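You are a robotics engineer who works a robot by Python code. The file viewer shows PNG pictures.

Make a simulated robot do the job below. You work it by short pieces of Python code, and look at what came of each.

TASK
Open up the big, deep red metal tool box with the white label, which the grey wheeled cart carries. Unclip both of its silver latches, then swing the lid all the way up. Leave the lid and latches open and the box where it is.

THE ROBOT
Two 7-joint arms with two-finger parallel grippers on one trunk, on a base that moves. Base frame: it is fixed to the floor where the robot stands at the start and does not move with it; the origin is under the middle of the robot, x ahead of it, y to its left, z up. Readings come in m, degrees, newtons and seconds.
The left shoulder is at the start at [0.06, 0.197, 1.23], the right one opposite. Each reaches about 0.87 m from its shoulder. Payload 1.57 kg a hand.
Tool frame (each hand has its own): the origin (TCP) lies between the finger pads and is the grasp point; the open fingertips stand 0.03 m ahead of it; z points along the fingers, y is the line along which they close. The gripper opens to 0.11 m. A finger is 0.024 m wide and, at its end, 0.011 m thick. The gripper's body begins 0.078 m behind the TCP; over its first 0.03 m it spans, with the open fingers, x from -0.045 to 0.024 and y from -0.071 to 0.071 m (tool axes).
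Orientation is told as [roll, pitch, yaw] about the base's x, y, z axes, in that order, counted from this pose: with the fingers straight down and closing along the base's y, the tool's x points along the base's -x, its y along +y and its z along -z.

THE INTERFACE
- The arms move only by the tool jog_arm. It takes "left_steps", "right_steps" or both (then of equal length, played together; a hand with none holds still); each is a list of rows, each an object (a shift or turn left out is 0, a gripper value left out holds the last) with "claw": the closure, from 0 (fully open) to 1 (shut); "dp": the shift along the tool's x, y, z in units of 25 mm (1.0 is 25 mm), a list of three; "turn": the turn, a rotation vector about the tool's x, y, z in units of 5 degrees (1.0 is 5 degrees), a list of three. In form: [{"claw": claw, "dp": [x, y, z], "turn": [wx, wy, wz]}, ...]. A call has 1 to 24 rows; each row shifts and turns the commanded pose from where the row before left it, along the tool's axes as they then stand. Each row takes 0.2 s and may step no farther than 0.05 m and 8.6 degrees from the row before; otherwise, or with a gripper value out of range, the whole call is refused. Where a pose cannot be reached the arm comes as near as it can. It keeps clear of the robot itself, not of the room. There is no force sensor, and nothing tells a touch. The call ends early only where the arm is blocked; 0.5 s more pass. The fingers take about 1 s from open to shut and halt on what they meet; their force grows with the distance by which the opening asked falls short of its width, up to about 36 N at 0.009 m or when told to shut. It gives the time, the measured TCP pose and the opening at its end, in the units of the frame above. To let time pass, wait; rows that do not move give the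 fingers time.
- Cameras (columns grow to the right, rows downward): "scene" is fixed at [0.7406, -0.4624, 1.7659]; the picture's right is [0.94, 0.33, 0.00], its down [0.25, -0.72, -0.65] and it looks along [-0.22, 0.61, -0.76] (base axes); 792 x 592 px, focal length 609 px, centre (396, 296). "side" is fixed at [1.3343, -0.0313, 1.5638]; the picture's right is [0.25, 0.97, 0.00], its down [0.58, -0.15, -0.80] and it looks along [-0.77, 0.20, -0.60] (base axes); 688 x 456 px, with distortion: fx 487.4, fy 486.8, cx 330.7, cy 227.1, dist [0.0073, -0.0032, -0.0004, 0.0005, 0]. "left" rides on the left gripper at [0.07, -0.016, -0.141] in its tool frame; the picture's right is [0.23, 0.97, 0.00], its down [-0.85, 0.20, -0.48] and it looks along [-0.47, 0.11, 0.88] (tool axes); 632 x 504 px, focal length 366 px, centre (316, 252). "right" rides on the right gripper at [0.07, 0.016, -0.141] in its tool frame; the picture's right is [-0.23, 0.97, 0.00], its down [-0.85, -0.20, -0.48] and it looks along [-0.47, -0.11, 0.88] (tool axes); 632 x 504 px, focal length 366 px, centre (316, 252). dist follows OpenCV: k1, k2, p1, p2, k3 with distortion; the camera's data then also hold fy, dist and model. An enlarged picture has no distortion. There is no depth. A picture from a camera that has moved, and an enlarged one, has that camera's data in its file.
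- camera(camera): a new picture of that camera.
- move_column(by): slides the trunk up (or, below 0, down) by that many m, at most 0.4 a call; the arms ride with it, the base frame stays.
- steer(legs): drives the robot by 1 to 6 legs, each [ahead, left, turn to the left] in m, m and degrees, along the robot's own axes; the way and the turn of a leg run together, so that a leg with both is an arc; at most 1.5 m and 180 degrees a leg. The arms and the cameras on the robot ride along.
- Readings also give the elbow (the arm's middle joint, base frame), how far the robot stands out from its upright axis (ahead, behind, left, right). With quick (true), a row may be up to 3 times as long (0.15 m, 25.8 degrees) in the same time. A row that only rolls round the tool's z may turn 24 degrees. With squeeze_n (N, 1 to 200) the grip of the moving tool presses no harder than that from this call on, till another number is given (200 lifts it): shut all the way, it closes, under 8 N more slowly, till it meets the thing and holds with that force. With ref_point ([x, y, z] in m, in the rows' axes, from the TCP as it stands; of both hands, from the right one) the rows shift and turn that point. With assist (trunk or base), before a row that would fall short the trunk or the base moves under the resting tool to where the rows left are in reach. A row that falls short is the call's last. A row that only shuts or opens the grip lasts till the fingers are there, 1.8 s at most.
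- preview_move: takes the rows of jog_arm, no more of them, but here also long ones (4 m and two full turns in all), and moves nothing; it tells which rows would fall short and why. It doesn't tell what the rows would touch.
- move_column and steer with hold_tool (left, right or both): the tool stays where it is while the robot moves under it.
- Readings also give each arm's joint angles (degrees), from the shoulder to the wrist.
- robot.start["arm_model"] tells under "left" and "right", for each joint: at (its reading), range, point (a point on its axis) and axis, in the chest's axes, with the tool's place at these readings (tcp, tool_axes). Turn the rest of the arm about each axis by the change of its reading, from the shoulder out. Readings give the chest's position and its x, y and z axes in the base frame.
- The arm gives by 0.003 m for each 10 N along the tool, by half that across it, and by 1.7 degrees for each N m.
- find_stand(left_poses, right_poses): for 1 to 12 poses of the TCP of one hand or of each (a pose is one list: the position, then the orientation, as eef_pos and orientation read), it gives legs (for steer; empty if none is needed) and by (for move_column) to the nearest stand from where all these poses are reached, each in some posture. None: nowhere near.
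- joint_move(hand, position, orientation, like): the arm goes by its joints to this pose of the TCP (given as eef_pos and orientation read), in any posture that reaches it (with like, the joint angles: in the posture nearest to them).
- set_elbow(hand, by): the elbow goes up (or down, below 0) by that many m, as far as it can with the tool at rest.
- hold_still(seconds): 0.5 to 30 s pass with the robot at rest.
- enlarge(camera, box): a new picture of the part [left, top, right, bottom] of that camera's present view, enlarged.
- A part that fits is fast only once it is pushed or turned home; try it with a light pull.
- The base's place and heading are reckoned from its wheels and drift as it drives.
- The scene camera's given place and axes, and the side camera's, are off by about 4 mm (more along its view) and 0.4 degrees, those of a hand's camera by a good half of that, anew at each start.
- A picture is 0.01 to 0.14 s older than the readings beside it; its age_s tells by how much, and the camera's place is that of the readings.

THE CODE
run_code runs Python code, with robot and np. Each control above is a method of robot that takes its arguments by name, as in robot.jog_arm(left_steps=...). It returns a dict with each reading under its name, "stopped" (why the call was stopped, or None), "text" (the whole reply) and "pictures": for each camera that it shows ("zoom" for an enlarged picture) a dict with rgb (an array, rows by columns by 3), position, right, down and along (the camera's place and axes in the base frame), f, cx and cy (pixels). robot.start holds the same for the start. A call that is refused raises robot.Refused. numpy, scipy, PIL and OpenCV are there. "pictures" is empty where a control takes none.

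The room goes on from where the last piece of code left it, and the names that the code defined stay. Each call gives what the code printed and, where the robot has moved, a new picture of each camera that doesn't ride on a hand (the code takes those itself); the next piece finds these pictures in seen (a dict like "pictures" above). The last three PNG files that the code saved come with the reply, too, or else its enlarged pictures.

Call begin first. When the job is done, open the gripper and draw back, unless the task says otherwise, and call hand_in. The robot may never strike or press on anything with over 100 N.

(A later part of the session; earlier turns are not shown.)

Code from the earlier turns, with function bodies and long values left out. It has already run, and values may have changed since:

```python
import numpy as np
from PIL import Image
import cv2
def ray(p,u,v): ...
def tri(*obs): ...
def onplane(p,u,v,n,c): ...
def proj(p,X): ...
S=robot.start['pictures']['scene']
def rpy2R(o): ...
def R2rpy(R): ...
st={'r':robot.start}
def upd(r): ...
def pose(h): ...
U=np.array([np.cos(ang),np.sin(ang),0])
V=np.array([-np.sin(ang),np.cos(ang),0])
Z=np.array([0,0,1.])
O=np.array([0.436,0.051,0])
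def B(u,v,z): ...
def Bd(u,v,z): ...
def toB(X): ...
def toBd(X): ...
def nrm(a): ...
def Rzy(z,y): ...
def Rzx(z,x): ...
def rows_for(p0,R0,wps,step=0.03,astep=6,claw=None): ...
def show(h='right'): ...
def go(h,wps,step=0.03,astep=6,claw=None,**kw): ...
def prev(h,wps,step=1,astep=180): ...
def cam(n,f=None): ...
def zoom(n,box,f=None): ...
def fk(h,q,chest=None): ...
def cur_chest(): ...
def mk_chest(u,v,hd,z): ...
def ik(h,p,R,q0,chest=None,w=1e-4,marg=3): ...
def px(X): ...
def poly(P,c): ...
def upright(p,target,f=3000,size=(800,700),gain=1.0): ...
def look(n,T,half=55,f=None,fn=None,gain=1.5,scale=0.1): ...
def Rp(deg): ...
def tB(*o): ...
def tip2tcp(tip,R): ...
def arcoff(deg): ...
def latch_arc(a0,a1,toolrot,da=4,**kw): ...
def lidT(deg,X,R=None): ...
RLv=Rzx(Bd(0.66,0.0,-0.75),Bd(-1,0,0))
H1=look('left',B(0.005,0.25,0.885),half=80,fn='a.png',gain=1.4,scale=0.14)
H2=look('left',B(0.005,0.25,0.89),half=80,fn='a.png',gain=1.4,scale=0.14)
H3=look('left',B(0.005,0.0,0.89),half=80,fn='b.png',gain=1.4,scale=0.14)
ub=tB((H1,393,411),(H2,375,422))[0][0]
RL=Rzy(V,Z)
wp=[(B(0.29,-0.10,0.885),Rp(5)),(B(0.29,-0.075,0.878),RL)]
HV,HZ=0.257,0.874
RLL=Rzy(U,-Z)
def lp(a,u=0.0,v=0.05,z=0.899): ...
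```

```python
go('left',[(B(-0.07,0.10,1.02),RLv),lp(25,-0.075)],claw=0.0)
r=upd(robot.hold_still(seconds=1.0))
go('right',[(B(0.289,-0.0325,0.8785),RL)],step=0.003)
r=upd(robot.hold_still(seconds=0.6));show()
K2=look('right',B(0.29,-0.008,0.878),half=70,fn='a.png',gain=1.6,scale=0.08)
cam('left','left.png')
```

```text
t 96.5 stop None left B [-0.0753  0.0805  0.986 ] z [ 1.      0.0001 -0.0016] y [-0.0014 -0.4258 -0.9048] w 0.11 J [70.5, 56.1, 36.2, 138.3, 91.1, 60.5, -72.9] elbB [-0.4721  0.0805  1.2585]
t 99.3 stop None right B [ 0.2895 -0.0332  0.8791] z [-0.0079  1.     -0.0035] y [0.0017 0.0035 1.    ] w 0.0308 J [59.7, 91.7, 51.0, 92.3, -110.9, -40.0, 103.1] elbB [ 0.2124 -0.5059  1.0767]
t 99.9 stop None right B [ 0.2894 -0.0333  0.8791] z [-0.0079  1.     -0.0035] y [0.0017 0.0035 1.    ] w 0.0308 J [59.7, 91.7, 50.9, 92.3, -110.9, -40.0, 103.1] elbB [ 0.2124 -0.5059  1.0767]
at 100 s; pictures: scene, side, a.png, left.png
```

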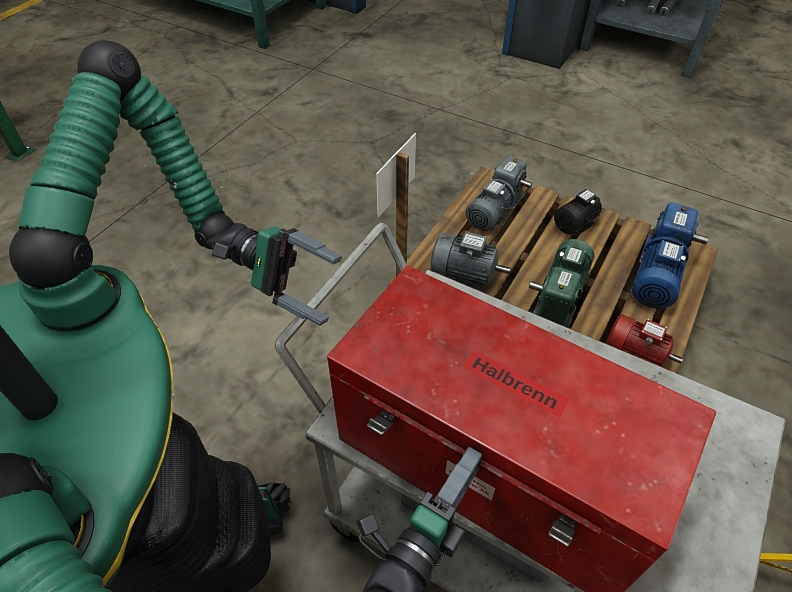

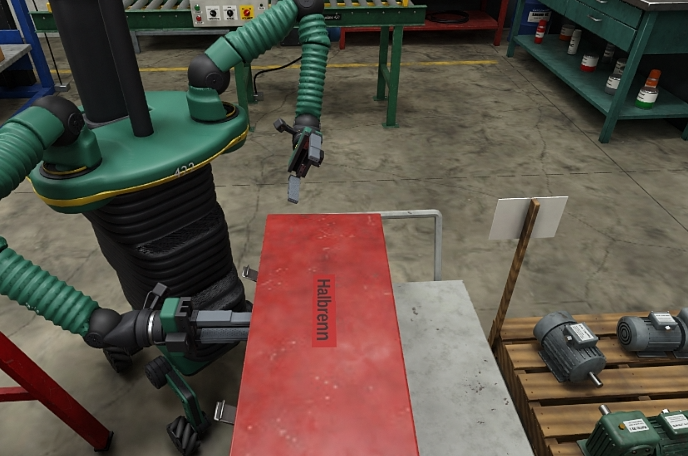

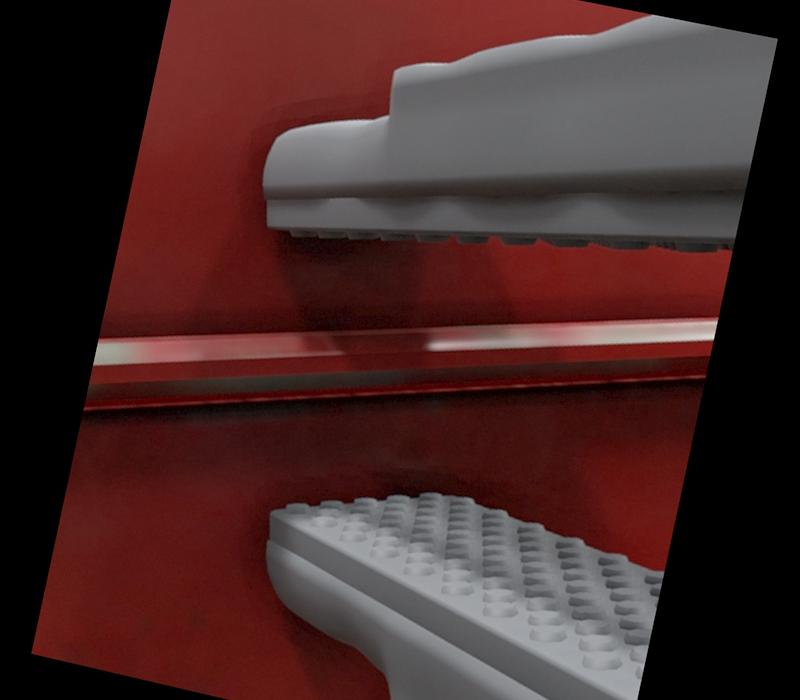

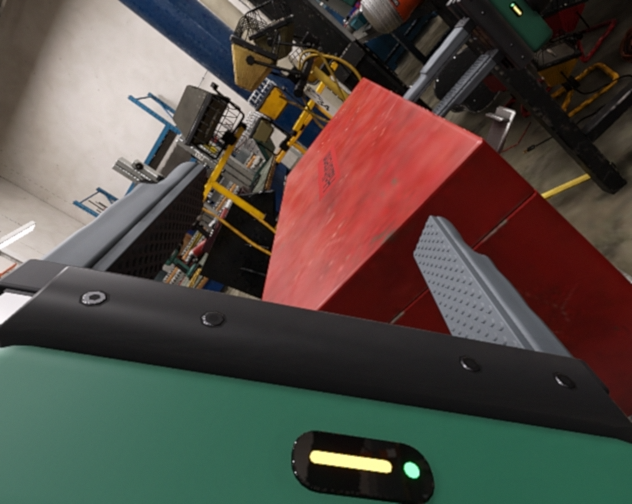

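```python
p,R=pose('right')
go('right',[(p+0.001*V-0.0005*Z,R)])
r=upd(robot.jog_arm(right_steps=[{'claw':1.0}],squeeze_n=30))
r=upd(robot.hold_still(seconds=0.6));show()
K3=look('right',B(0.29,-0.008,0.878),half=70,fn='a.png',gain=1.6,scale=0.08)
def lid_arc(h,d,da=1.5,**kw):
    p,R=pose(h);n=int(np.ceil(abs(d)/da))
    w=[lidT(d*k/n,p,R) for k in range(1,n+1)]
    go(h,w,**kw);print('aim',toB(w[-1][0]))
if 0.002<st['r']['right_width']<0.012:
    lid_arc('right',6,da=0.75)
    r=upd(robot.hold_still(seconds=0.6));show()
    K4=look('right',lidT(6,B(0.29,-0.008,0.878)),half=70,fn='b.png',gain=1.6,scale=0.08)
cam('left','left.png')
```

```text
t 100.3 stop None right B [ 0.2894 -0.0316  0.8785] z [-0.0079  1.     -0.0035] y [0.0017 0.0035 1.    ] w 0.0308 J [59.6, 91.8, 51.0, 92.2, -110.8, -40.0, 102.9] elbB [ 0.2093 -0.5056  1.0769]
t 102.1 stop None right B [ 0.2877 -0.0321  0.8802] z [-0.0078  0.9999  0.007 ] y [ 0.0018 -0.007   1.    ] w 0.0059 J [59.5, 92.0, 51.0, 91.9, -110.9, -40.5, 102.9] elbB [ 0.2106 -0.5042  1.0745]
t 104.1 stop None right B [ 0.2881 -0.0292  0.9054] z [-0.0097  0.9939 -0.1097] y [0.0007 0.1097 0.994 ] w 0.0059 J [60.7, 85.1, 53.2, 97.7, -109.2, -32.3, 105.5] elbB [ 0.211  -0.5094  1.1212]
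aim [ 0.2877 -0.0299  0.9104]
t 104.7 stop None right B [ 0.2881 -0.0291  0.9055] z [-0.0061  0.9943 -0.1063] y [-0.0006  0.1063  0.9943] w 0.006 J [60.7, 85.2, 53.3, 97.7, -109.1, -32.3, 105.3] elbB [ 0.211  -0.5094  1.1212]
at 105 s; pictures: scene, side, a.png, b.png, left.png
```

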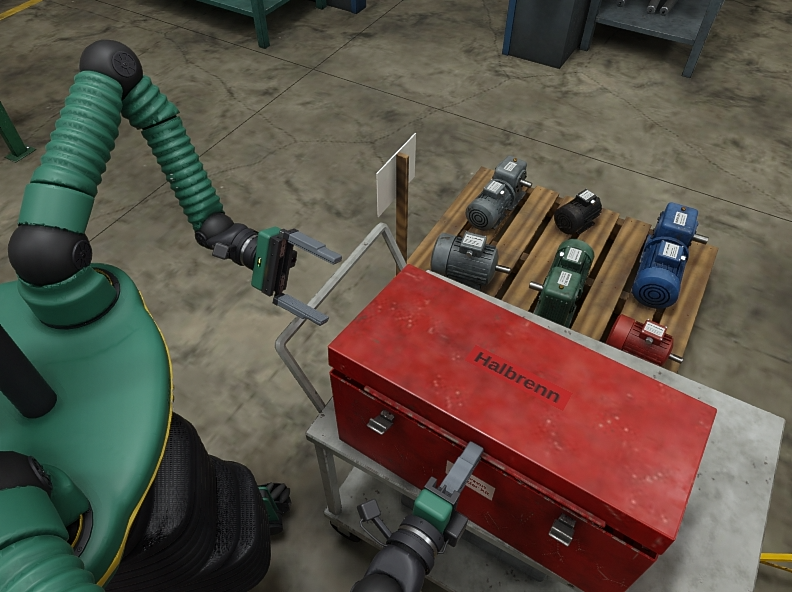

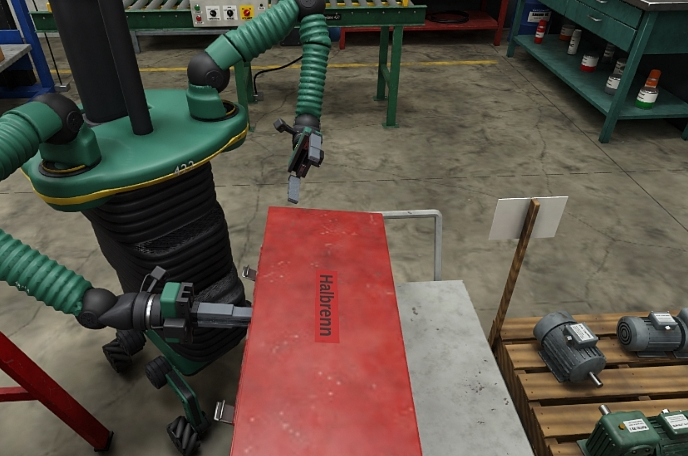

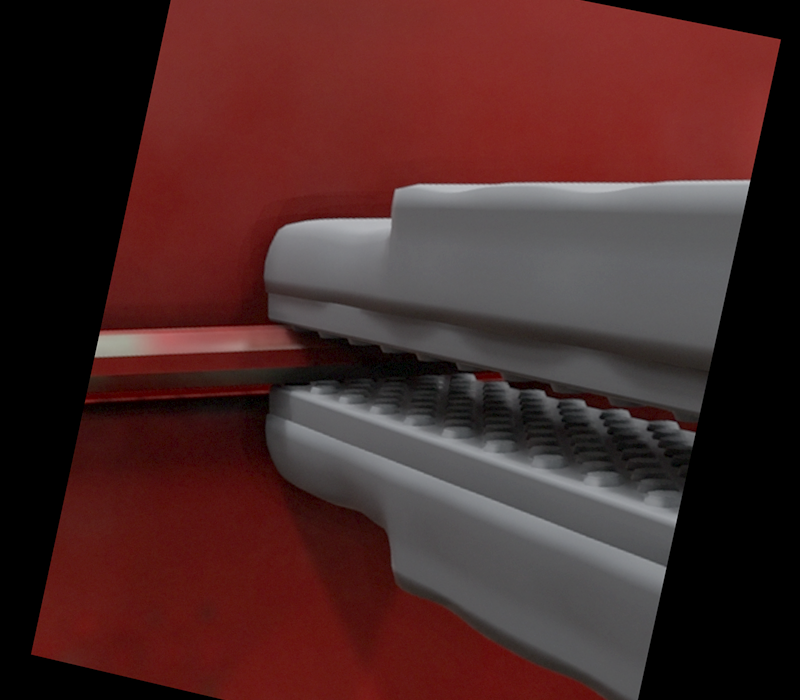

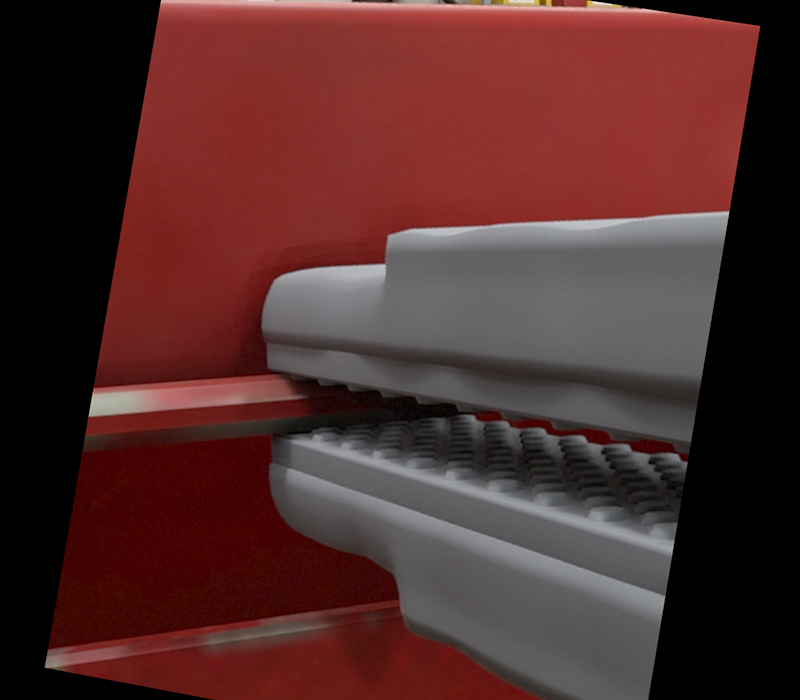

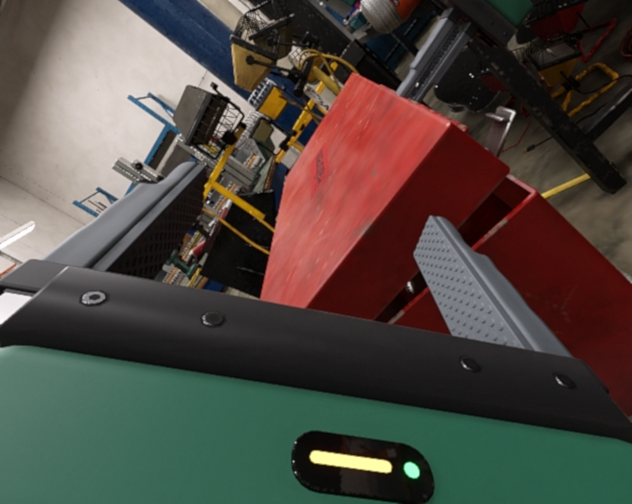

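```python
lid_arc('right',10,da=1.0)
r=upd(robot.hold_still(seconds=0.5));show()
if st['r']['right_width']>0.004:
    lid_arc('right',9.7,da=1.0)
r=upd(robot.hold_still(seconds=0.8));show()
K4=look('right',lidT(25,B(0.29,-0.008,0.878)),half=70,fn='b.png',gain=1.6,scale=0.08)
L3=cam('left','left.png')
def lidang(p):
    b=toB(p);return np.degrees(np.arctan2(b[2]-HZ,HV-b[1])),np.hypot(b[2]-HZ,HV-b[1])
print(lidang(pose('right')[0]),lidang(B(0.2877,-0.0321,0.8785)))
```

```text
t 107.1 stop None right B [ 0.2899 -0.0207  0.9561] z [-0.0097  0.9612 -0.2756] y [-0.001   0.2756  0.9613] w 0.006 J [58.2, 69.3, 54.6, 102.9, -105.4, -24.2, 115.8] elbB [ 0.1998 -0.4964  1.2049]
aim [ 0.2881 -0.0193  0.9547]
t 107.6 stop None right B [ 0.2898 -0.0206  0.9561] z [-0.0097  0.9612 -0.2756] y [-0.001   0.2756  0.9613] w 0.006 J [58.2, 69.4, 54.7, 102.9, -105.4, -24.2, 115.7] elbB [ 0.1998 -0.4964  1.2049]
t 110.1 stop None right B [ 0.2902 -0.0029  1.0006] z [-0.0109  0.9018 -0.4321] y [0.0006 0.4321 0.9018] w 0.006 J [49.4, 52.2, 48.6, 101.3, -111.8, -23.9, 139.2] elbB [ 0.1663 -0.4429  1.2856]
aim [ 0.2898 -0.0028  1.0017]
t 110.9 stop None right B [ 0.2901 -0.0029  1.0006] z [-0.0109  0.9025 -0.4305] y [0.0006 0.4305 0.9026] w 0.006 J [49.4, 52.3, 48.6, 101.3, -111.7, -23.8, 139.1] elbB [ 0.1663 -0.4478  1.2856]
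(np.float64(25.968964571290503), np.float64(0.2891175124492926)) (np.float64(0.8917682042975846), np.float64(0.28913502036245975))
at 111 s; pictures: scene, side, b.png, left.png
```

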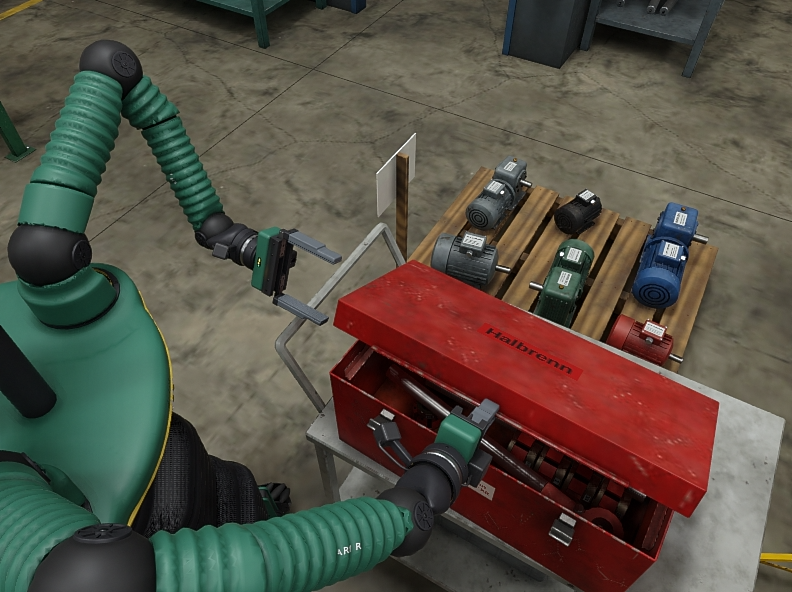

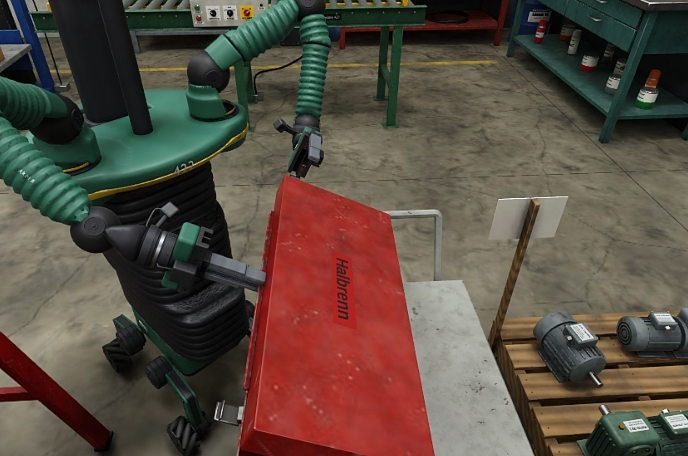

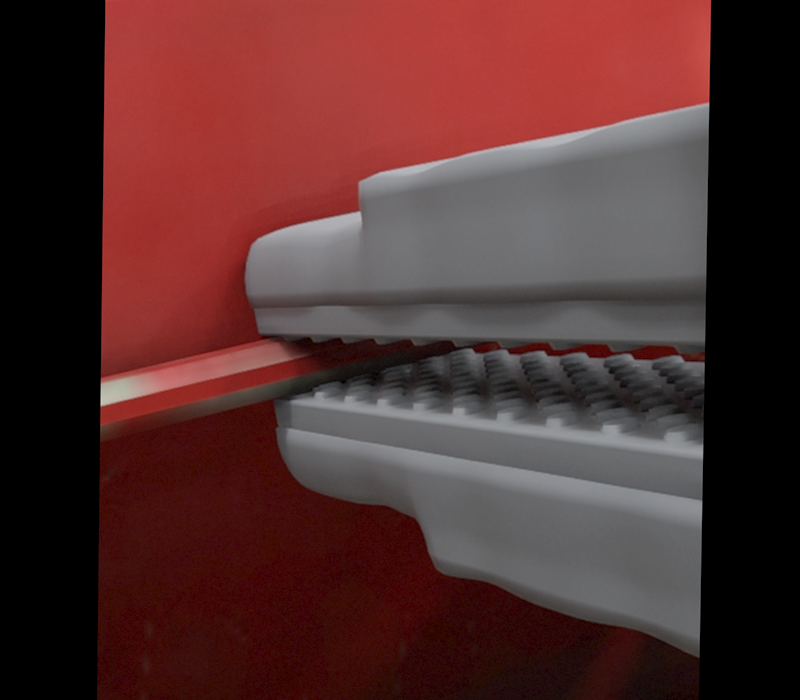

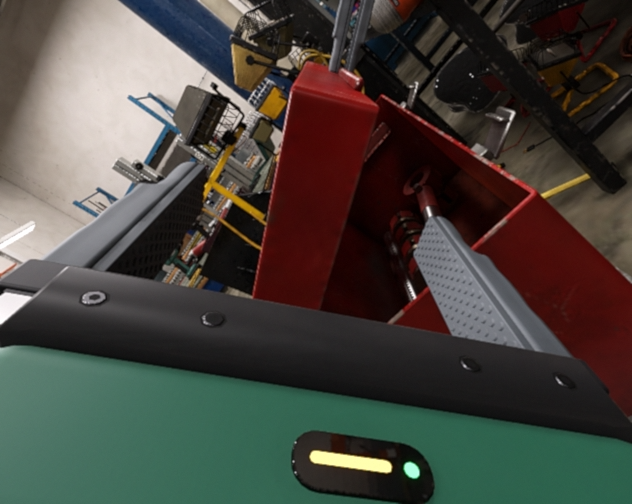

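```python
p,R=pose('left')
for uv in [(292,92),(253,297),(378,107),(322,308)]:
    X=onplane(L3,*uv,U,U@O);print(R.T@(X-p),toB(lidT(-25.07,X)))
go('left',[lp(25.07,0.005)],step=0.012,claw=0.12)
r=upd(robot.hold_still(seconds=0.6));show('left')
L4=cam('left','left.png')
zoom('scene',[280,220,440,380],'a.png')
```

```text
[ 0.0477 -0.024   0.0756] [0.     0.0014 0.9239]
[-0.0911 -0.0247  0.0755] [0.     0.1403 0.9248]
[0.051  0.0235 0.0758] [ 0.     -0.0018  0.8764]
[-0.0896  0.0257  0.0757] [0.     0.1388 0.8743]
t 112.8 stop None left B [0.0055 0.081  0.9832] z [ 1.     -0.0023 -0.0032] y [-0.0039 -0.4226 -0.9063] w 0.097 J [59.2, 61.9, 42.1, 132.4, 105.5, 55.7, -79.5] elbB [-0.4203  0.1085  1.2369]
t 113.4 stop None left B [0.0054 0.081  0.9833] z [ 1.     -0.0023 -0.0032] y [-0.0039 -0.4226 -0.9063] w 0.097 J [59.2, 61.9, 42.1, 132.4, 105.5, 55.7, -79.5] elbB [-0.4203  0.1085  1.2369]
at 113 s; pictures: scene, side, left.png, a.png
```

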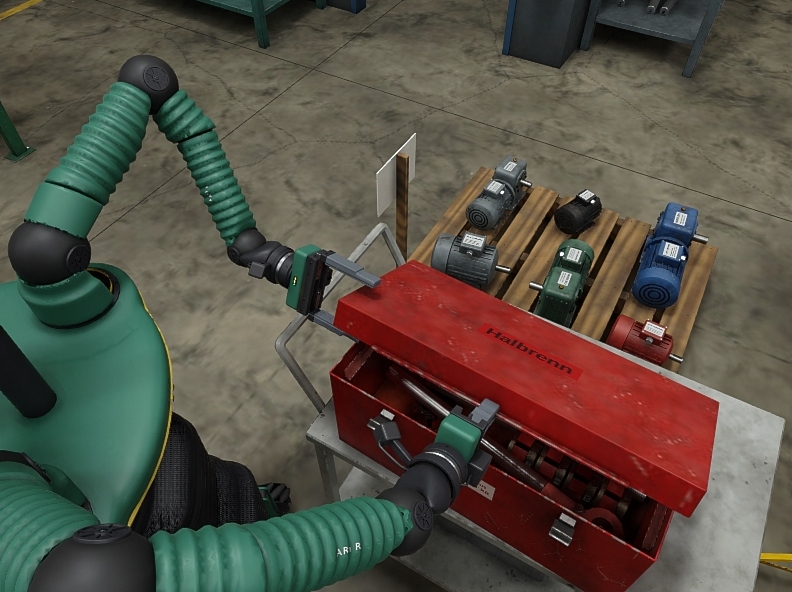

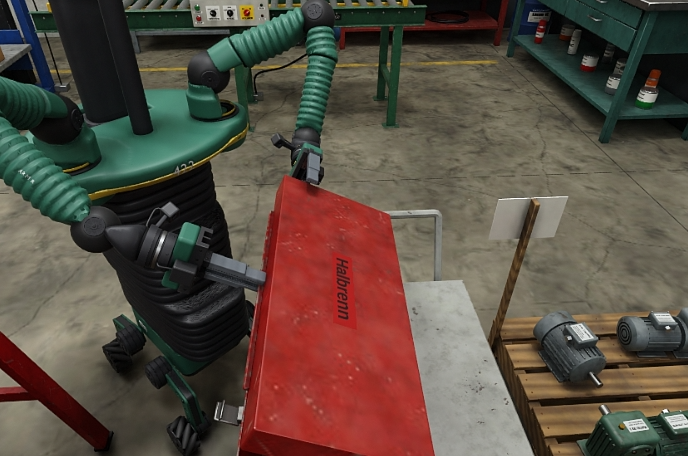

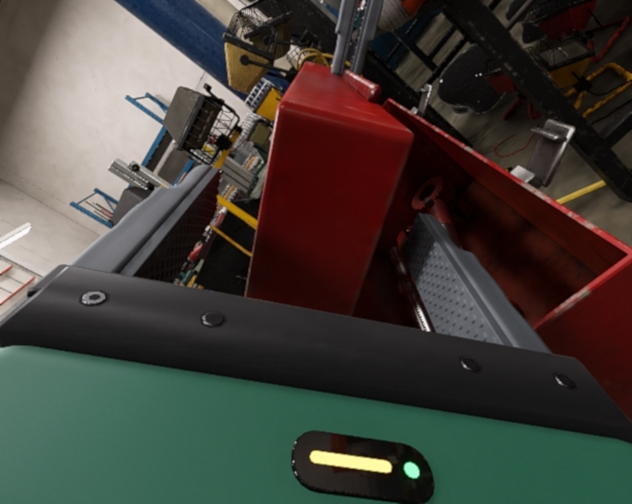

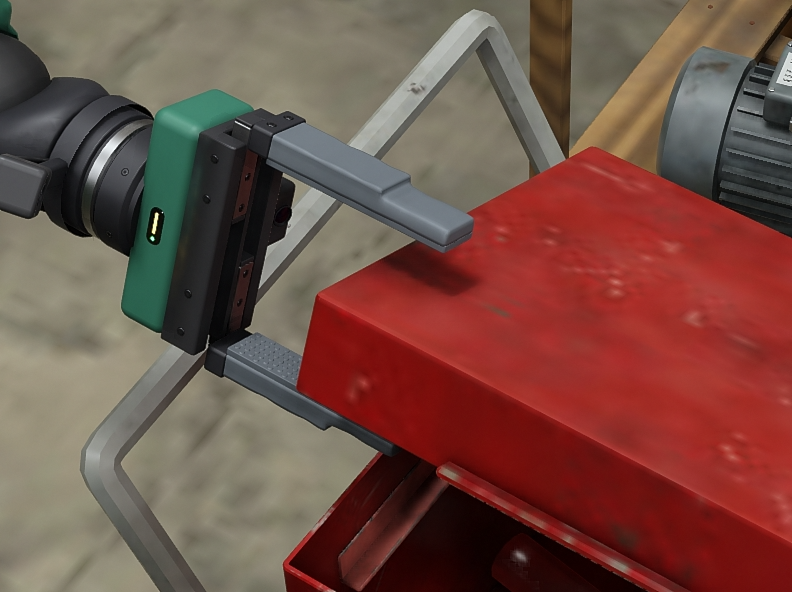

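```python
p,R=pose('left')
go('left',[(p-0.003*R[:,1],R)])
r=upd(robot.jog_arm(left_steps=[{'claw':0.3},{'claw':0.42},{'claw':0.51}],squeeze_n=20))
r=upd(robot.hold_still(seconds=0.7));show('left')
r=upd(robot.jog_arm(right_steps=[{'claw':0.92},{'claw':0.88},{'claw':0.8},{'claw':0.72}]))
r=upd(robot.hold_still(seconds=0.7));show();show('left')
p,R=pose('right')
go('right',[(p-0.03*R[:,2],R)],step=0.008)
go('right',[(B(0.30,-0.14,1.05),R)],step=0.02)
r=upd(robot.hold_still(seconds=0.7));show('left')
L5=cam('left','left.png')
zoom('scene',[280,220,440,380],'a.png')
```

```text
t 113.8 stop None left B [0.0068 0.0826 0.9875] z [ 1.     -0.0023 -0.0032] y [-0.0039 -0.4226 -0.9063] w 0.097 J [59.3, 61.5, 42.4, 132.3, 105.5, 55.5, -78.9] elbB [-0.4219  0.1039  1.2398]
t 116.9 stop None left B [0.0068 0.0823 0.9876] z [ 1.     -0.0001  0.0016] y [ 0.0014 -0.4195 -0.9078] w 0.0542 J [59.2, 61.6, 42.3, 132.4, 105.5, 55.8, -79.3] elbB [-0.4223  0.1078  1.2404]
t 119.6 stop None right B [ 0.2899 -0.0018  1.0016] z [-0.0085  0.9018 -0.4321] y [0.0037 0.4321 0.9018] w 0.0303 J [49.1, 51.9, 48.3, 101.1, -111.6, -24.0, 139.6] elbB [ 0.1647 -0.4464  1.2853]
t 119.6 stop None left B [0.0064 0.0804 0.9847] z [ 1.     -0.0023 -0.0032] y [-0.0039 -0.4194 -0.9078] w 0.0558 J [59.1, 62.0, 42.0, 132.4, 105.4, 55.8, -79.9] elbB [-0.4188  0.1115  1.2357]
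t 120.7 stop None right B [ 0.2895 -0.0286  1.0149] z [-0.0085  0.9018 -0.4321] y [0.0037 0.4321 0.9018] w 0.0303 J [52.9, 48.0, 48.1, 104.6, -111.6, -27.0, 140.0] elbB [ 0.151  -0.4614  1.3045]
t 122.3 stop None right B [ 0.2997 -0.1403  1.0521] z [-0.0085  0.9018 -0.4321] y [0.0037 0.4321 0.9018] w 0.0303 J [68.6, 37.2, 46.4, 111.4, -118.3, -42.1, 143.9] elbB [ 0.1075 -0.515   1.3477]
t 123.0 stop None left B [0.0064 0.0804 0.9846] z [ 1.     -0.0023 -0.0032] y [-0.0039 -0.4179 -0.9085] w 0.0558 J [59.1, 61.9, 42.0, 132.4, 105.4, 55.8, -79.8] elbB [-0.4188  0.1115  1.2357]
at 123 s; pictures: scene, side, left.png, a.png
```

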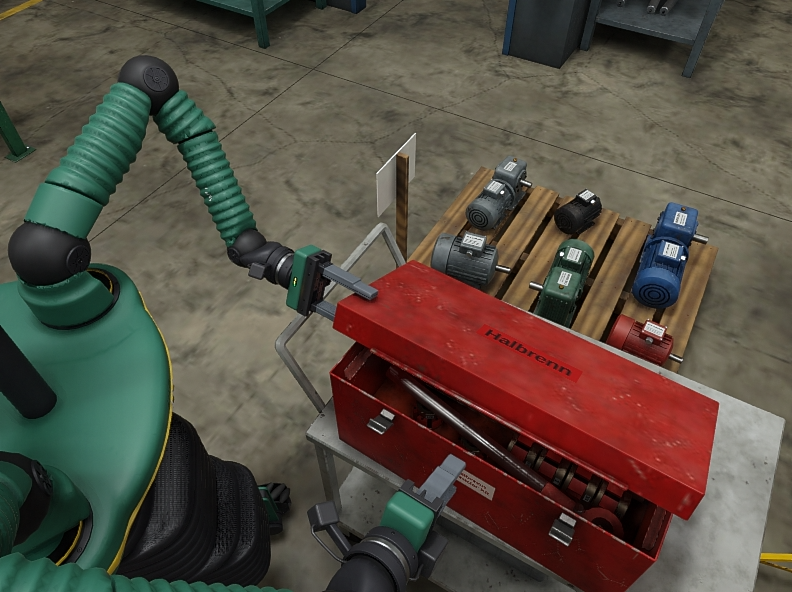

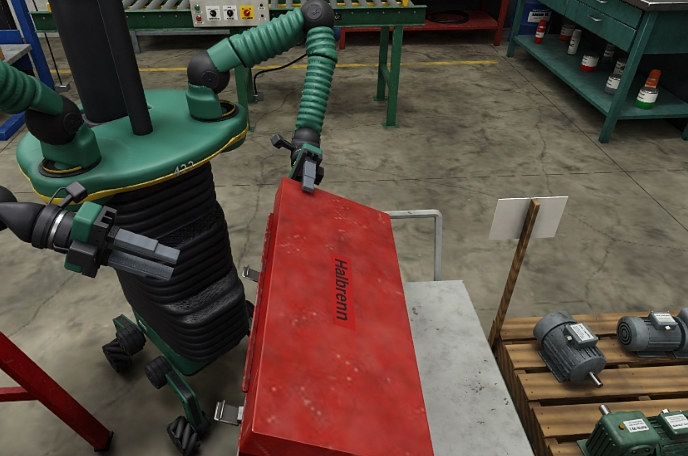

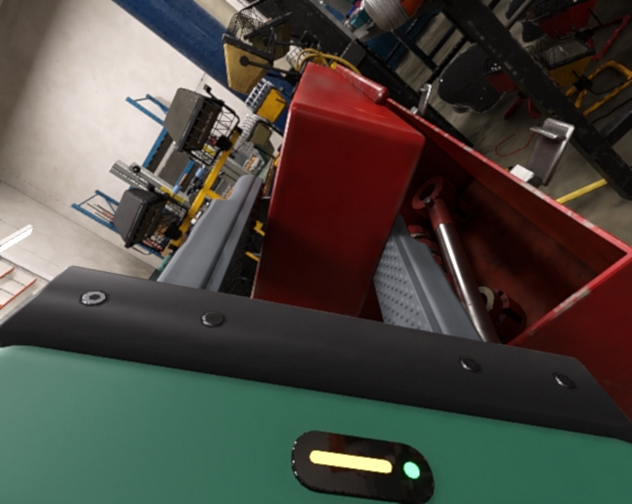

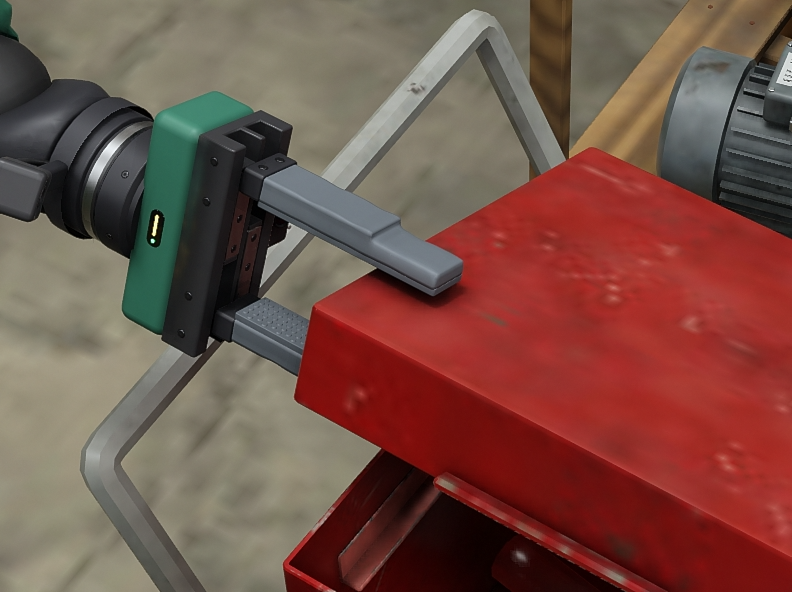

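```python
a0=lidang(B(0,0.05,0.899))[0]
def handang(): 
    a,rr=lidang(pose('left')[0]);return round(a-a0,1),round(rr,4)
print(handang())
lid_arc('left',28,da=1.5)
r=upd(robot.hold_still(seconds=0.5));print(handang())
cam('left','b.png')
if r['stopped'] is None and abs(handang()[0]-53)<3:
    lid_arc('left',27,da=1.5)
r=upd(robot.hold_still(seconds=0.7));show('left');print(handang())
L6=cam('left','left.png')
```

```text
(np.float64(25.2), np.float64(0.2084))
t 127.1 stop None left B [0.0061 0.1536 1.0556] z [ 1.     -0.0075  0.0042] y [-0.0034 -0.7965 -0.6046] w 0.0547 J [65.0, 52.7, 49.3, 122.7, 96.0, 51.1, -27.7] elbB [-0.4377  0.0812  1.2817]
aim [0.0064 0.153  1.0546]
(np.float64(53.5), np.float64(0.209))
t 131.5 stop None left B [0.0052 0.2508 1.0818] z [1.     0.0001 0.0083] y [ 0.0016 -0.9845 -0.1752] w 0.0544 J [61.2, 54.1, 45.7, 102.2, 83.2, 53.1, 21.0] elbB [-0.4237  0.0857  1.2746]
aim [0.0061 0.2474 1.0828]
t 132.2 stop None left B [0.0052 0.2503 1.0818] z [1.     0.0019 0.008 ] y [ 0.0033 -0.9842 -0.1769] w 0.0544 J [61.3, 54.1, 45.7, 102.4, 83.3, 53.0, 20.9] elbB [-0.4239  0.0876  1.2775]
(np.float64(81.3), np.float64(0.2079))
at 132 s; pictures: scene, side, b.png, left.png
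```

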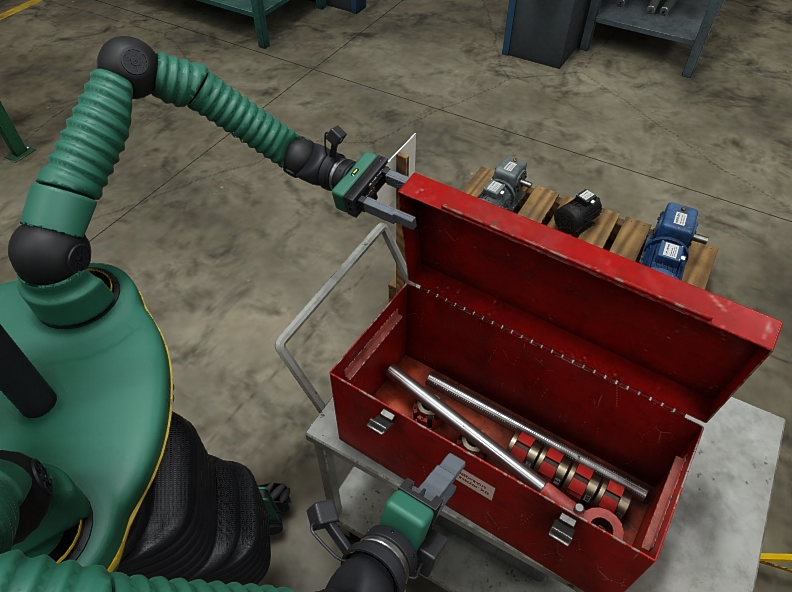

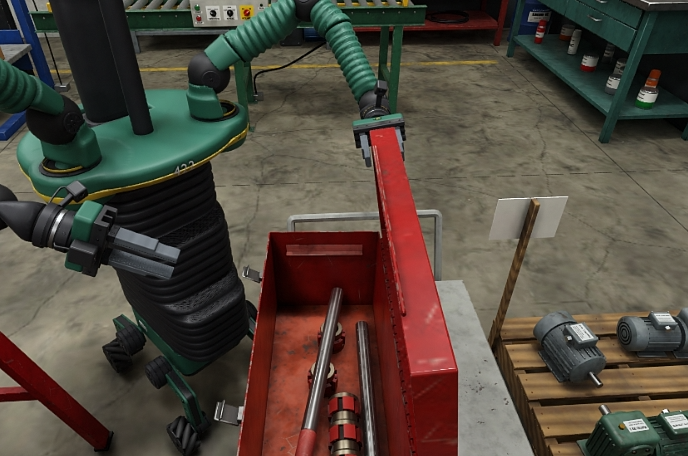

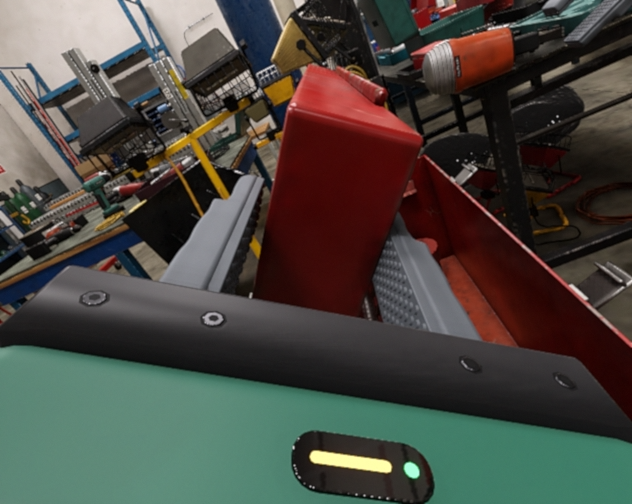

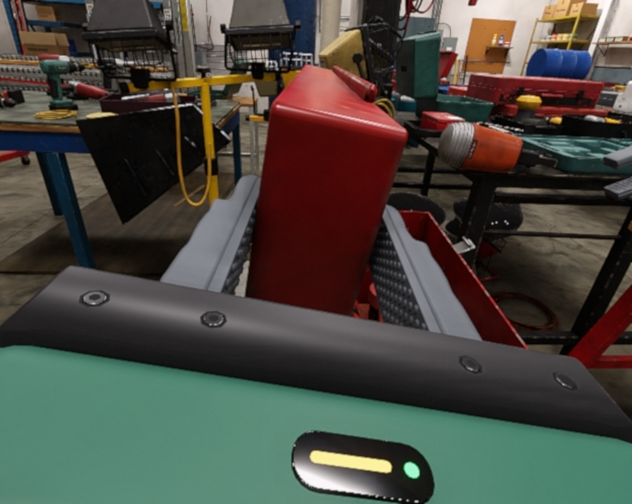

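```python
def lid_meas(fn=None):
    P=cam('left',fn);im=P['rgb'].astype(float);out=[]
    for row in (140,150,160,170):
        x=im[row];red=(x[:,0]>1.9*x[:,1]+8)&(x[:,0]>1.7*x[:,2]+8)
        c=335
        if not red[c]: continue
        while red[c-1] and c>200: c-=1
        b=toB(onplane(P,c-0.5,row,U,U@O));dv,dz=HV-b[1],b[2]-HZ
        out.append(np.degrees(np.arctan2(dz,dv)-np.arcsin(0.05/np.hypot(dv,dz))))
    return round(float(np.median(out)),1)
print('lid',lid_meas())
r=upd(robot.jog_arm(left_steps=[{'claw':c} for c in (0.47,0.43,0.39,0.35,0.31)]))
r=upd(robot.hold_still(seconds=0.8));la=lid_meas();print('lid',la,handang(),st['r']['left_width'])
for i in range(4):
    lid_arc('left',4,da=0.8)
    r=upd(robot.hold_still(seconds=0.7));lb=lid_meas('left.png');print('lid',lb,handang())
    if lb-la<2.8 or r['stopped']: break
    la=lb
```

```text
lid 81.8
lid 84.7 (np.float64(81.5), np.float64(0.2076)) 0.0758
t 135.6 stop None left B [0.0047 0.2659 1.0807] z [1.     0.0008 0.0016] y [ 0.001  -0.9947 -0.1028] w 0.0761 J [60.0, 54.9, 44.4, 98.5, 81.3, 53.6, 28.1] elbB [-0.4145  0.0917  1.2696]
aim [0.0052 0.2657 1.0814]
lid 88.9 (np.float64(85.6), np.float64(0.207))
t 137.8 stop None left B [0.0044 0.2805 1.0817] z [1.     0.0025 0.0074] y [ 0.0027 -0.9994 -0.0341] w 0.0763 J [58.8, 56.2, 43.3, 94.8, 80.0, 54.5, 34.5] elbB [-0.4144  0.0959  1.2675]
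aim [0.0047 0.2802 1.0797]
lid 93.0 (np.float64(89.6), np.float64(0.209))
t 139.7 stop None left B [0.0054 0.2949 1.0791] z [1.     0.0044 0.001 ] y [ 0.0043 -0.9993  0.0366] w 0.0764 J [57.3, 57.4, 41.8, 90.7, 78.3, 55.3, 41.2] elbB [-0.4085  0.1002  1.2597]
aim [0.0045 0.2952 1.0794]
lid 97.1 (np.float64(93.6), np.float64(0.2085))
t 141.7 stop None left B [0.0041 0.3112 1.0753] z [1.     0.0012 0.0066] y [ 0.0005 -0.9942  0.1078] w 0.0764 J [55.9, 59.3, 40.5, 86.3, 76.8, 56.7, 47.6] elbB [-0.4047  0.106   1.2504]
aim [0.0054 0.3091 1.0759]
lid 101.6 (np.float64(98.1), np.float64(0.2084))
at 142 s; pictures: scene, side, left.png
```

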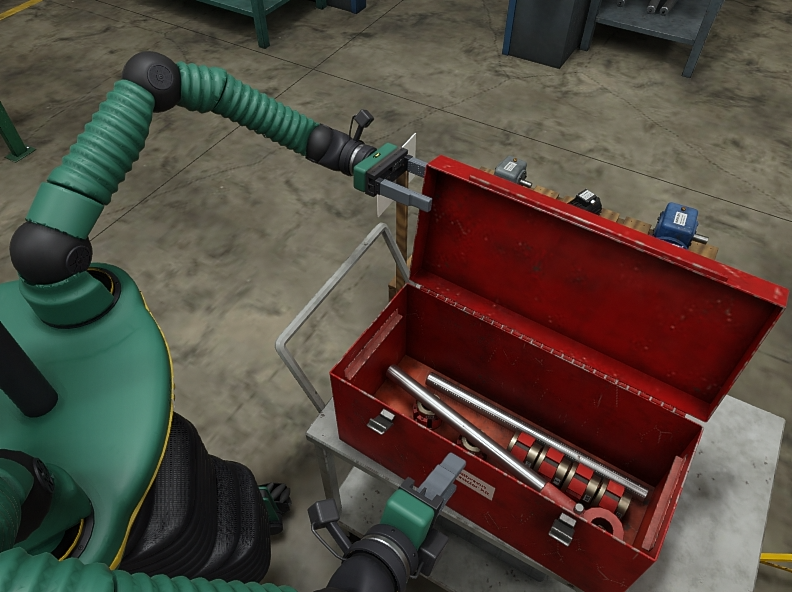

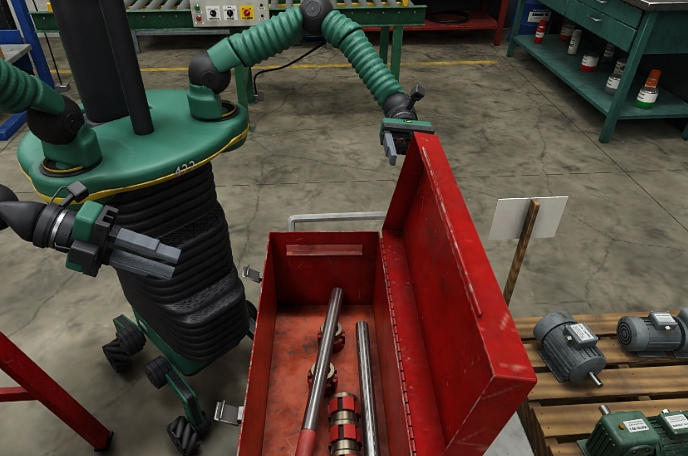

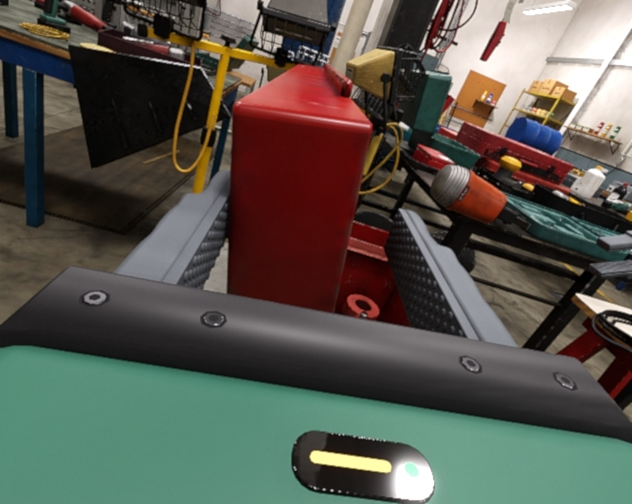

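```python
la=lb
for i in range(5):
    lid_arc('left',3,da=0.6)
    r=upd(robot.hold_still(seconds=0.7));lb=lid_meas('left.png');print('lid',lb,handang())
    if lb-handang()[0]<2.0 or r['stopped']: break
    la=lb
```

```text
t 143.8 stop None left B [0.0052 0.3211 1.0732] z [1.     0.0044 0.0009] y [ 0.0042 -0.9866  0.1633] w 0.0764 J [54.8, 60.4, 39.4, 83.3, 75.7, 57.3, 52.6] elbB [-0.4016  0.1077  1.2424]
aim [0.0041 0.3215 1.0722]
lid 104.4 (np.float64(100.8), np.float64(0.2094))
t 145.8 stop None left B [0.0039 0.3334 1.0686] z [1.     0.0065 0.0037] y [ 0.0056 -0.9767  0.2147] w 0.0765 J [53.7, 61.9, 38.5, 80.1, 75.1, 58.1, 56.9] elbB [-0.3952  0.1082  1.2371]
aim [0.0051 0.3311 1.0698]
lid 107.4 (np.float64(104.5), np.float64(0.2092))
t 147.8 stop None left B [0.0045 0.3434 1.0632] z [1.     0.0064 0.0023] y [ 0.0056 -0.965   0.2622] w 0.0768 J [52.5, 63.6, 37.4, 76.2, 73.8, 59.1, 61.7] elbB [-0.3893  0.1169  1.2286]
aim [0.004  0.3432 1.0645]
lid 110.8 (np.float64(107.6), np.float64(0.2078))
t 149.8 stop None left B [0.0042 0.3533 1.0586] z [1.     0.0049 0.0033] y [ 0.0036 -0.9489  0.3156] w 0.077 J [51.4, 65.3, 36.4, 72.9, 73.2, 60.0, 66.3] elbB [-0.3846  0.1194  1.2164]
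aim [0.0045 0.353  1.0583]
lid 114.2 (np.float64(110.6), np.float64(0.2082))
t 151.9 stop None left B [0.0042 0.3622 1.0523] z [1.     0.0067 0.0032] y [ 0.0051 -0.9317  0.3632] w 0.077 J [50.1, 67.3, 35.4, 68.9, 72.3, 61.1, 70.8] elbB [-0.3812  0.1227  1.2077]
aim [0.0043 0.3627 1.0534]
lid 117.2 (np.float64(113.6), np.float64(0.2071))
at 153 s; pictures: scene, side, left.png
```

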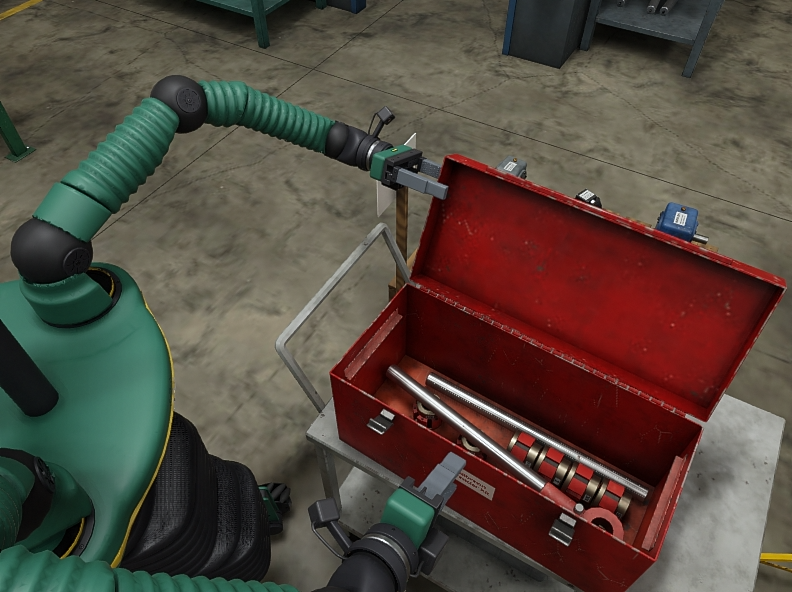

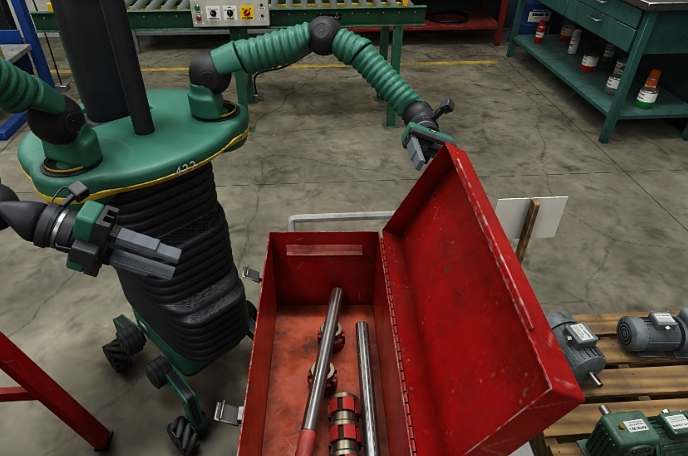

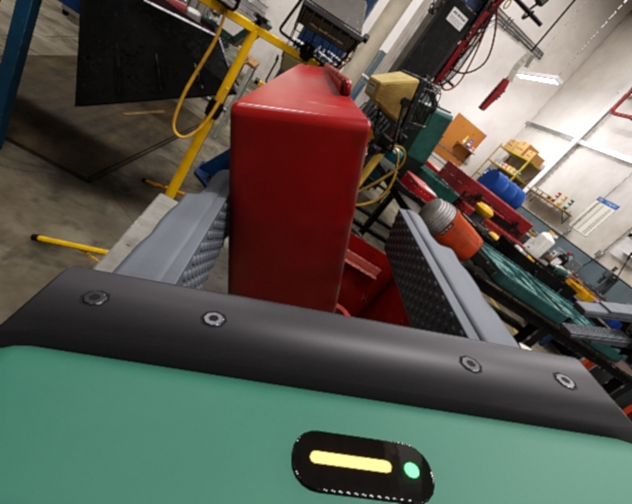

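```python
p,R=pose('left')
prev('left',[lidT(a,p,R) for a in range(8,73,8)],0.06,20)
for i in range(5):
    lid_arc('left',3,da=0.6)
    r=upd(robot.hold_still(seconds=0.7));lb=lid_meas('left.png');print('lid',lb,handang())
    if lb-handang()[0]<2.0 or r['stopped']: break
```

```text
left hand would fall short: row 4, 5, 6, 7, 8, 9 (row 4: the arm is stretched; short by 0.024 m and 6.0 degrees; no clear posture reaches the last pose from here; it does with the base 0.1 m ahead and 0.0 to the left and the trunk moved by -0.15; with assist the robot looks for a place from which the rows are in reach)
t 153.9 stop None left B [0.0035 0.3717 1.0467] z [0.9999 0.0076 0.0071] y [ 0.0041 -0.9129  0.4083] w 0.0771 J [49.1, 69.2, 34.6, 65.4, 71.8, 62.1, 74.7] elbB [-0.3749  0.1263  1.1963]
aim [0.0043 0.3712 1.0468]
lid 120.1 (np.float64(116.6), np.float64(0.2074))
t 155.9 stop None left B [0.0048 0.3811 1.0409] z [1.     0.0082 0.0016] y [ 0.0066 -0.8894  0.4571] w 0.0769 J [47.9, 70.9, 33.6, 61.7, 71.1, 62.7, 79.5] elbB [-0.3695  0.1281  1.1877]
aim [0.0034 0.3803 1.0408]
lid 123.1 (np.float64(119.6), np.float64(0.208))
t 157.9 stop None left B [0.0046 0.3905 1.0338] z [0.9999 0.0105 0.0035] y [ 0.0073 -0.8643  0.503 ] w 0.077 J [46.8, 73.1, 32.8, 57.7, 70.5, 64.0, 83.9] elbB [-0.3647  0.1331  1.173 ]
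aim [0.0048 0.3894 1.0345]
lid 126.1 (np.float64(122.9), np.float64(0.2057))
t 159.9 stop None left B [0.0046 0.3959 1.03  ] z [0.9999 0.0121 0.0085] y [ 0.0056 -0.8415  0.5402] w 0.0767 J [45.6, 75.4, 32.1, 53.3, 70.0, 65.2, 88.2] elbB [-0.3604  0.1339  1.1639]
aim [0.0037 0.3967 1.025 ]
lid 128.3 (np.float64(124.8), np.float64(0.2087))
t 162.5 stop None left B [0.0052 0.4011 1.0228] z [1.     0.0071 0.0031] y [ 0.004  -0.8121  0.5835] w 0.0756 J [44.3, 77.6, 31.1, 48.9, 69.3, 66.4, 93.3] elbB [-0.3524  0.1344  1.1524]
aim [0.0047 0.4036 1.0224]
lid 127.9 (np.float64(127.2), np.float64(0.207))
at 163 s; pictures: scene, side, left.png
```

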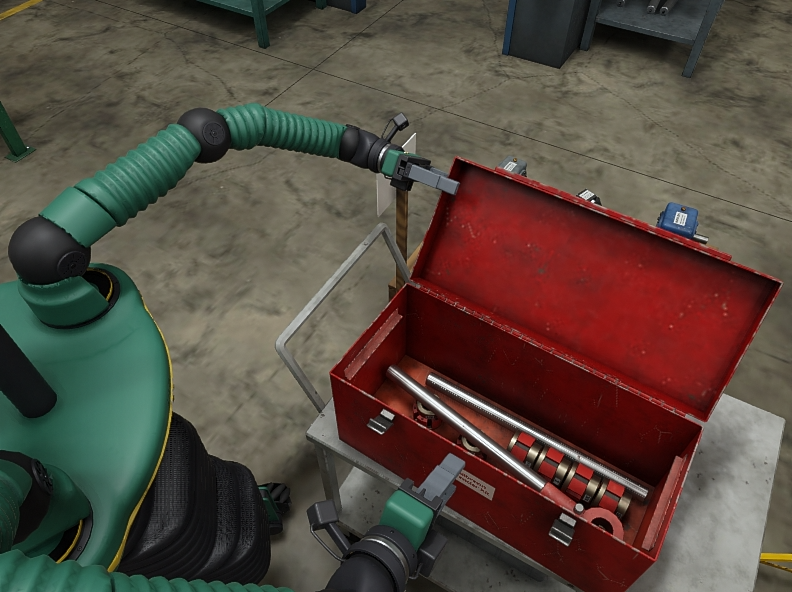

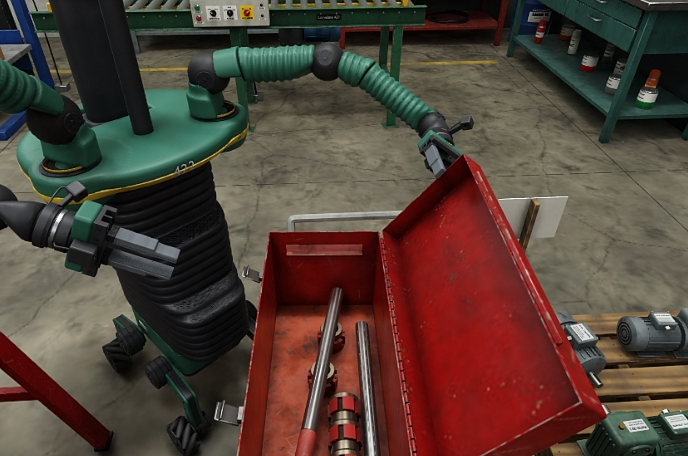

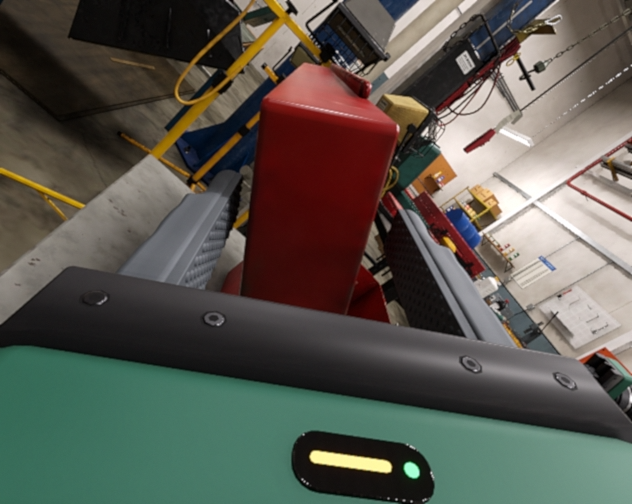

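```python
r=upd(robot.jog_arm(left_steps=[{'claw':0.15},{'claw':0.0}]))
r=upd(robot.hold_still(seconds=0.7));print('lid',lid_meas())
p,R=pose('left')
go('left',[(p-0.09*U,R)],step=0.015)
go('left',[(p-0.13*U-0.08*V+0.08*Z,R)],step=0.025)
p,R=pose('right')
go('right',[(p-0.03*V+0.06*Z,R)],step=0.02,claw=0.0)
r=upd(robot.hold_still(seconds=3))
zoom('scene',[300,330,700,592],'a.png')
zoom('side',[200,130,660,456],'b.png')
F=cam('scene')
bl=np.hstack([cv2.resize(S['rgb'][400:470,300:400],None,fx=5,fy=5),cv2.resize(F['rgb'][400:470,300:400],None,fx=5,fy=5)])
br=np.hstack([cv2.resize(S['rgb'][522:592,590:690],None,fx=5,fy=5),cv2.resize(F['rgb'][522:592,590:690],None,fx=5,fy=5)])
Image.fromarray(np.vstack([bl,br])).save('c.png')
```

```text
lid 127.9
t 166.9 stop None left B [-0.0847  0.3996  1.0241] z [1.     0.0054 0.0031] y [ 0.0025 -0.809   0.5878] w 0.1095 J [54.3, 74.1, 29.6, 56.5, 67.2, 73.1, 91.0] elbB [-0.4082  0.1329  1.1696]
t 168.5 stop None left B [-0.1247  0.3208  1.1026] z [1.     0.0068 0.0021] y [ 0.0043 -0.809   0.5878] w 0.1095 J [67.5, 52.3, 33.7, 89.0, 71.6, 71.6, 82.8] elbB [-0.4586  0.076   1.2819]
t 170.3 stop None right B [ 0.2994 -0.1712  1.1111] z [-0.007   0.9003 -0.4352] y [0.0044 0.4353 0.9003] w 0.1099 J [74.1, 27.7, 47.0, 110.2, -120.7, -51.9, 152.2] elbB [ 0.062  -0.5101  1.3772]
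at 173 s; pictures: scene, side, a.png, b.png, c.png
```

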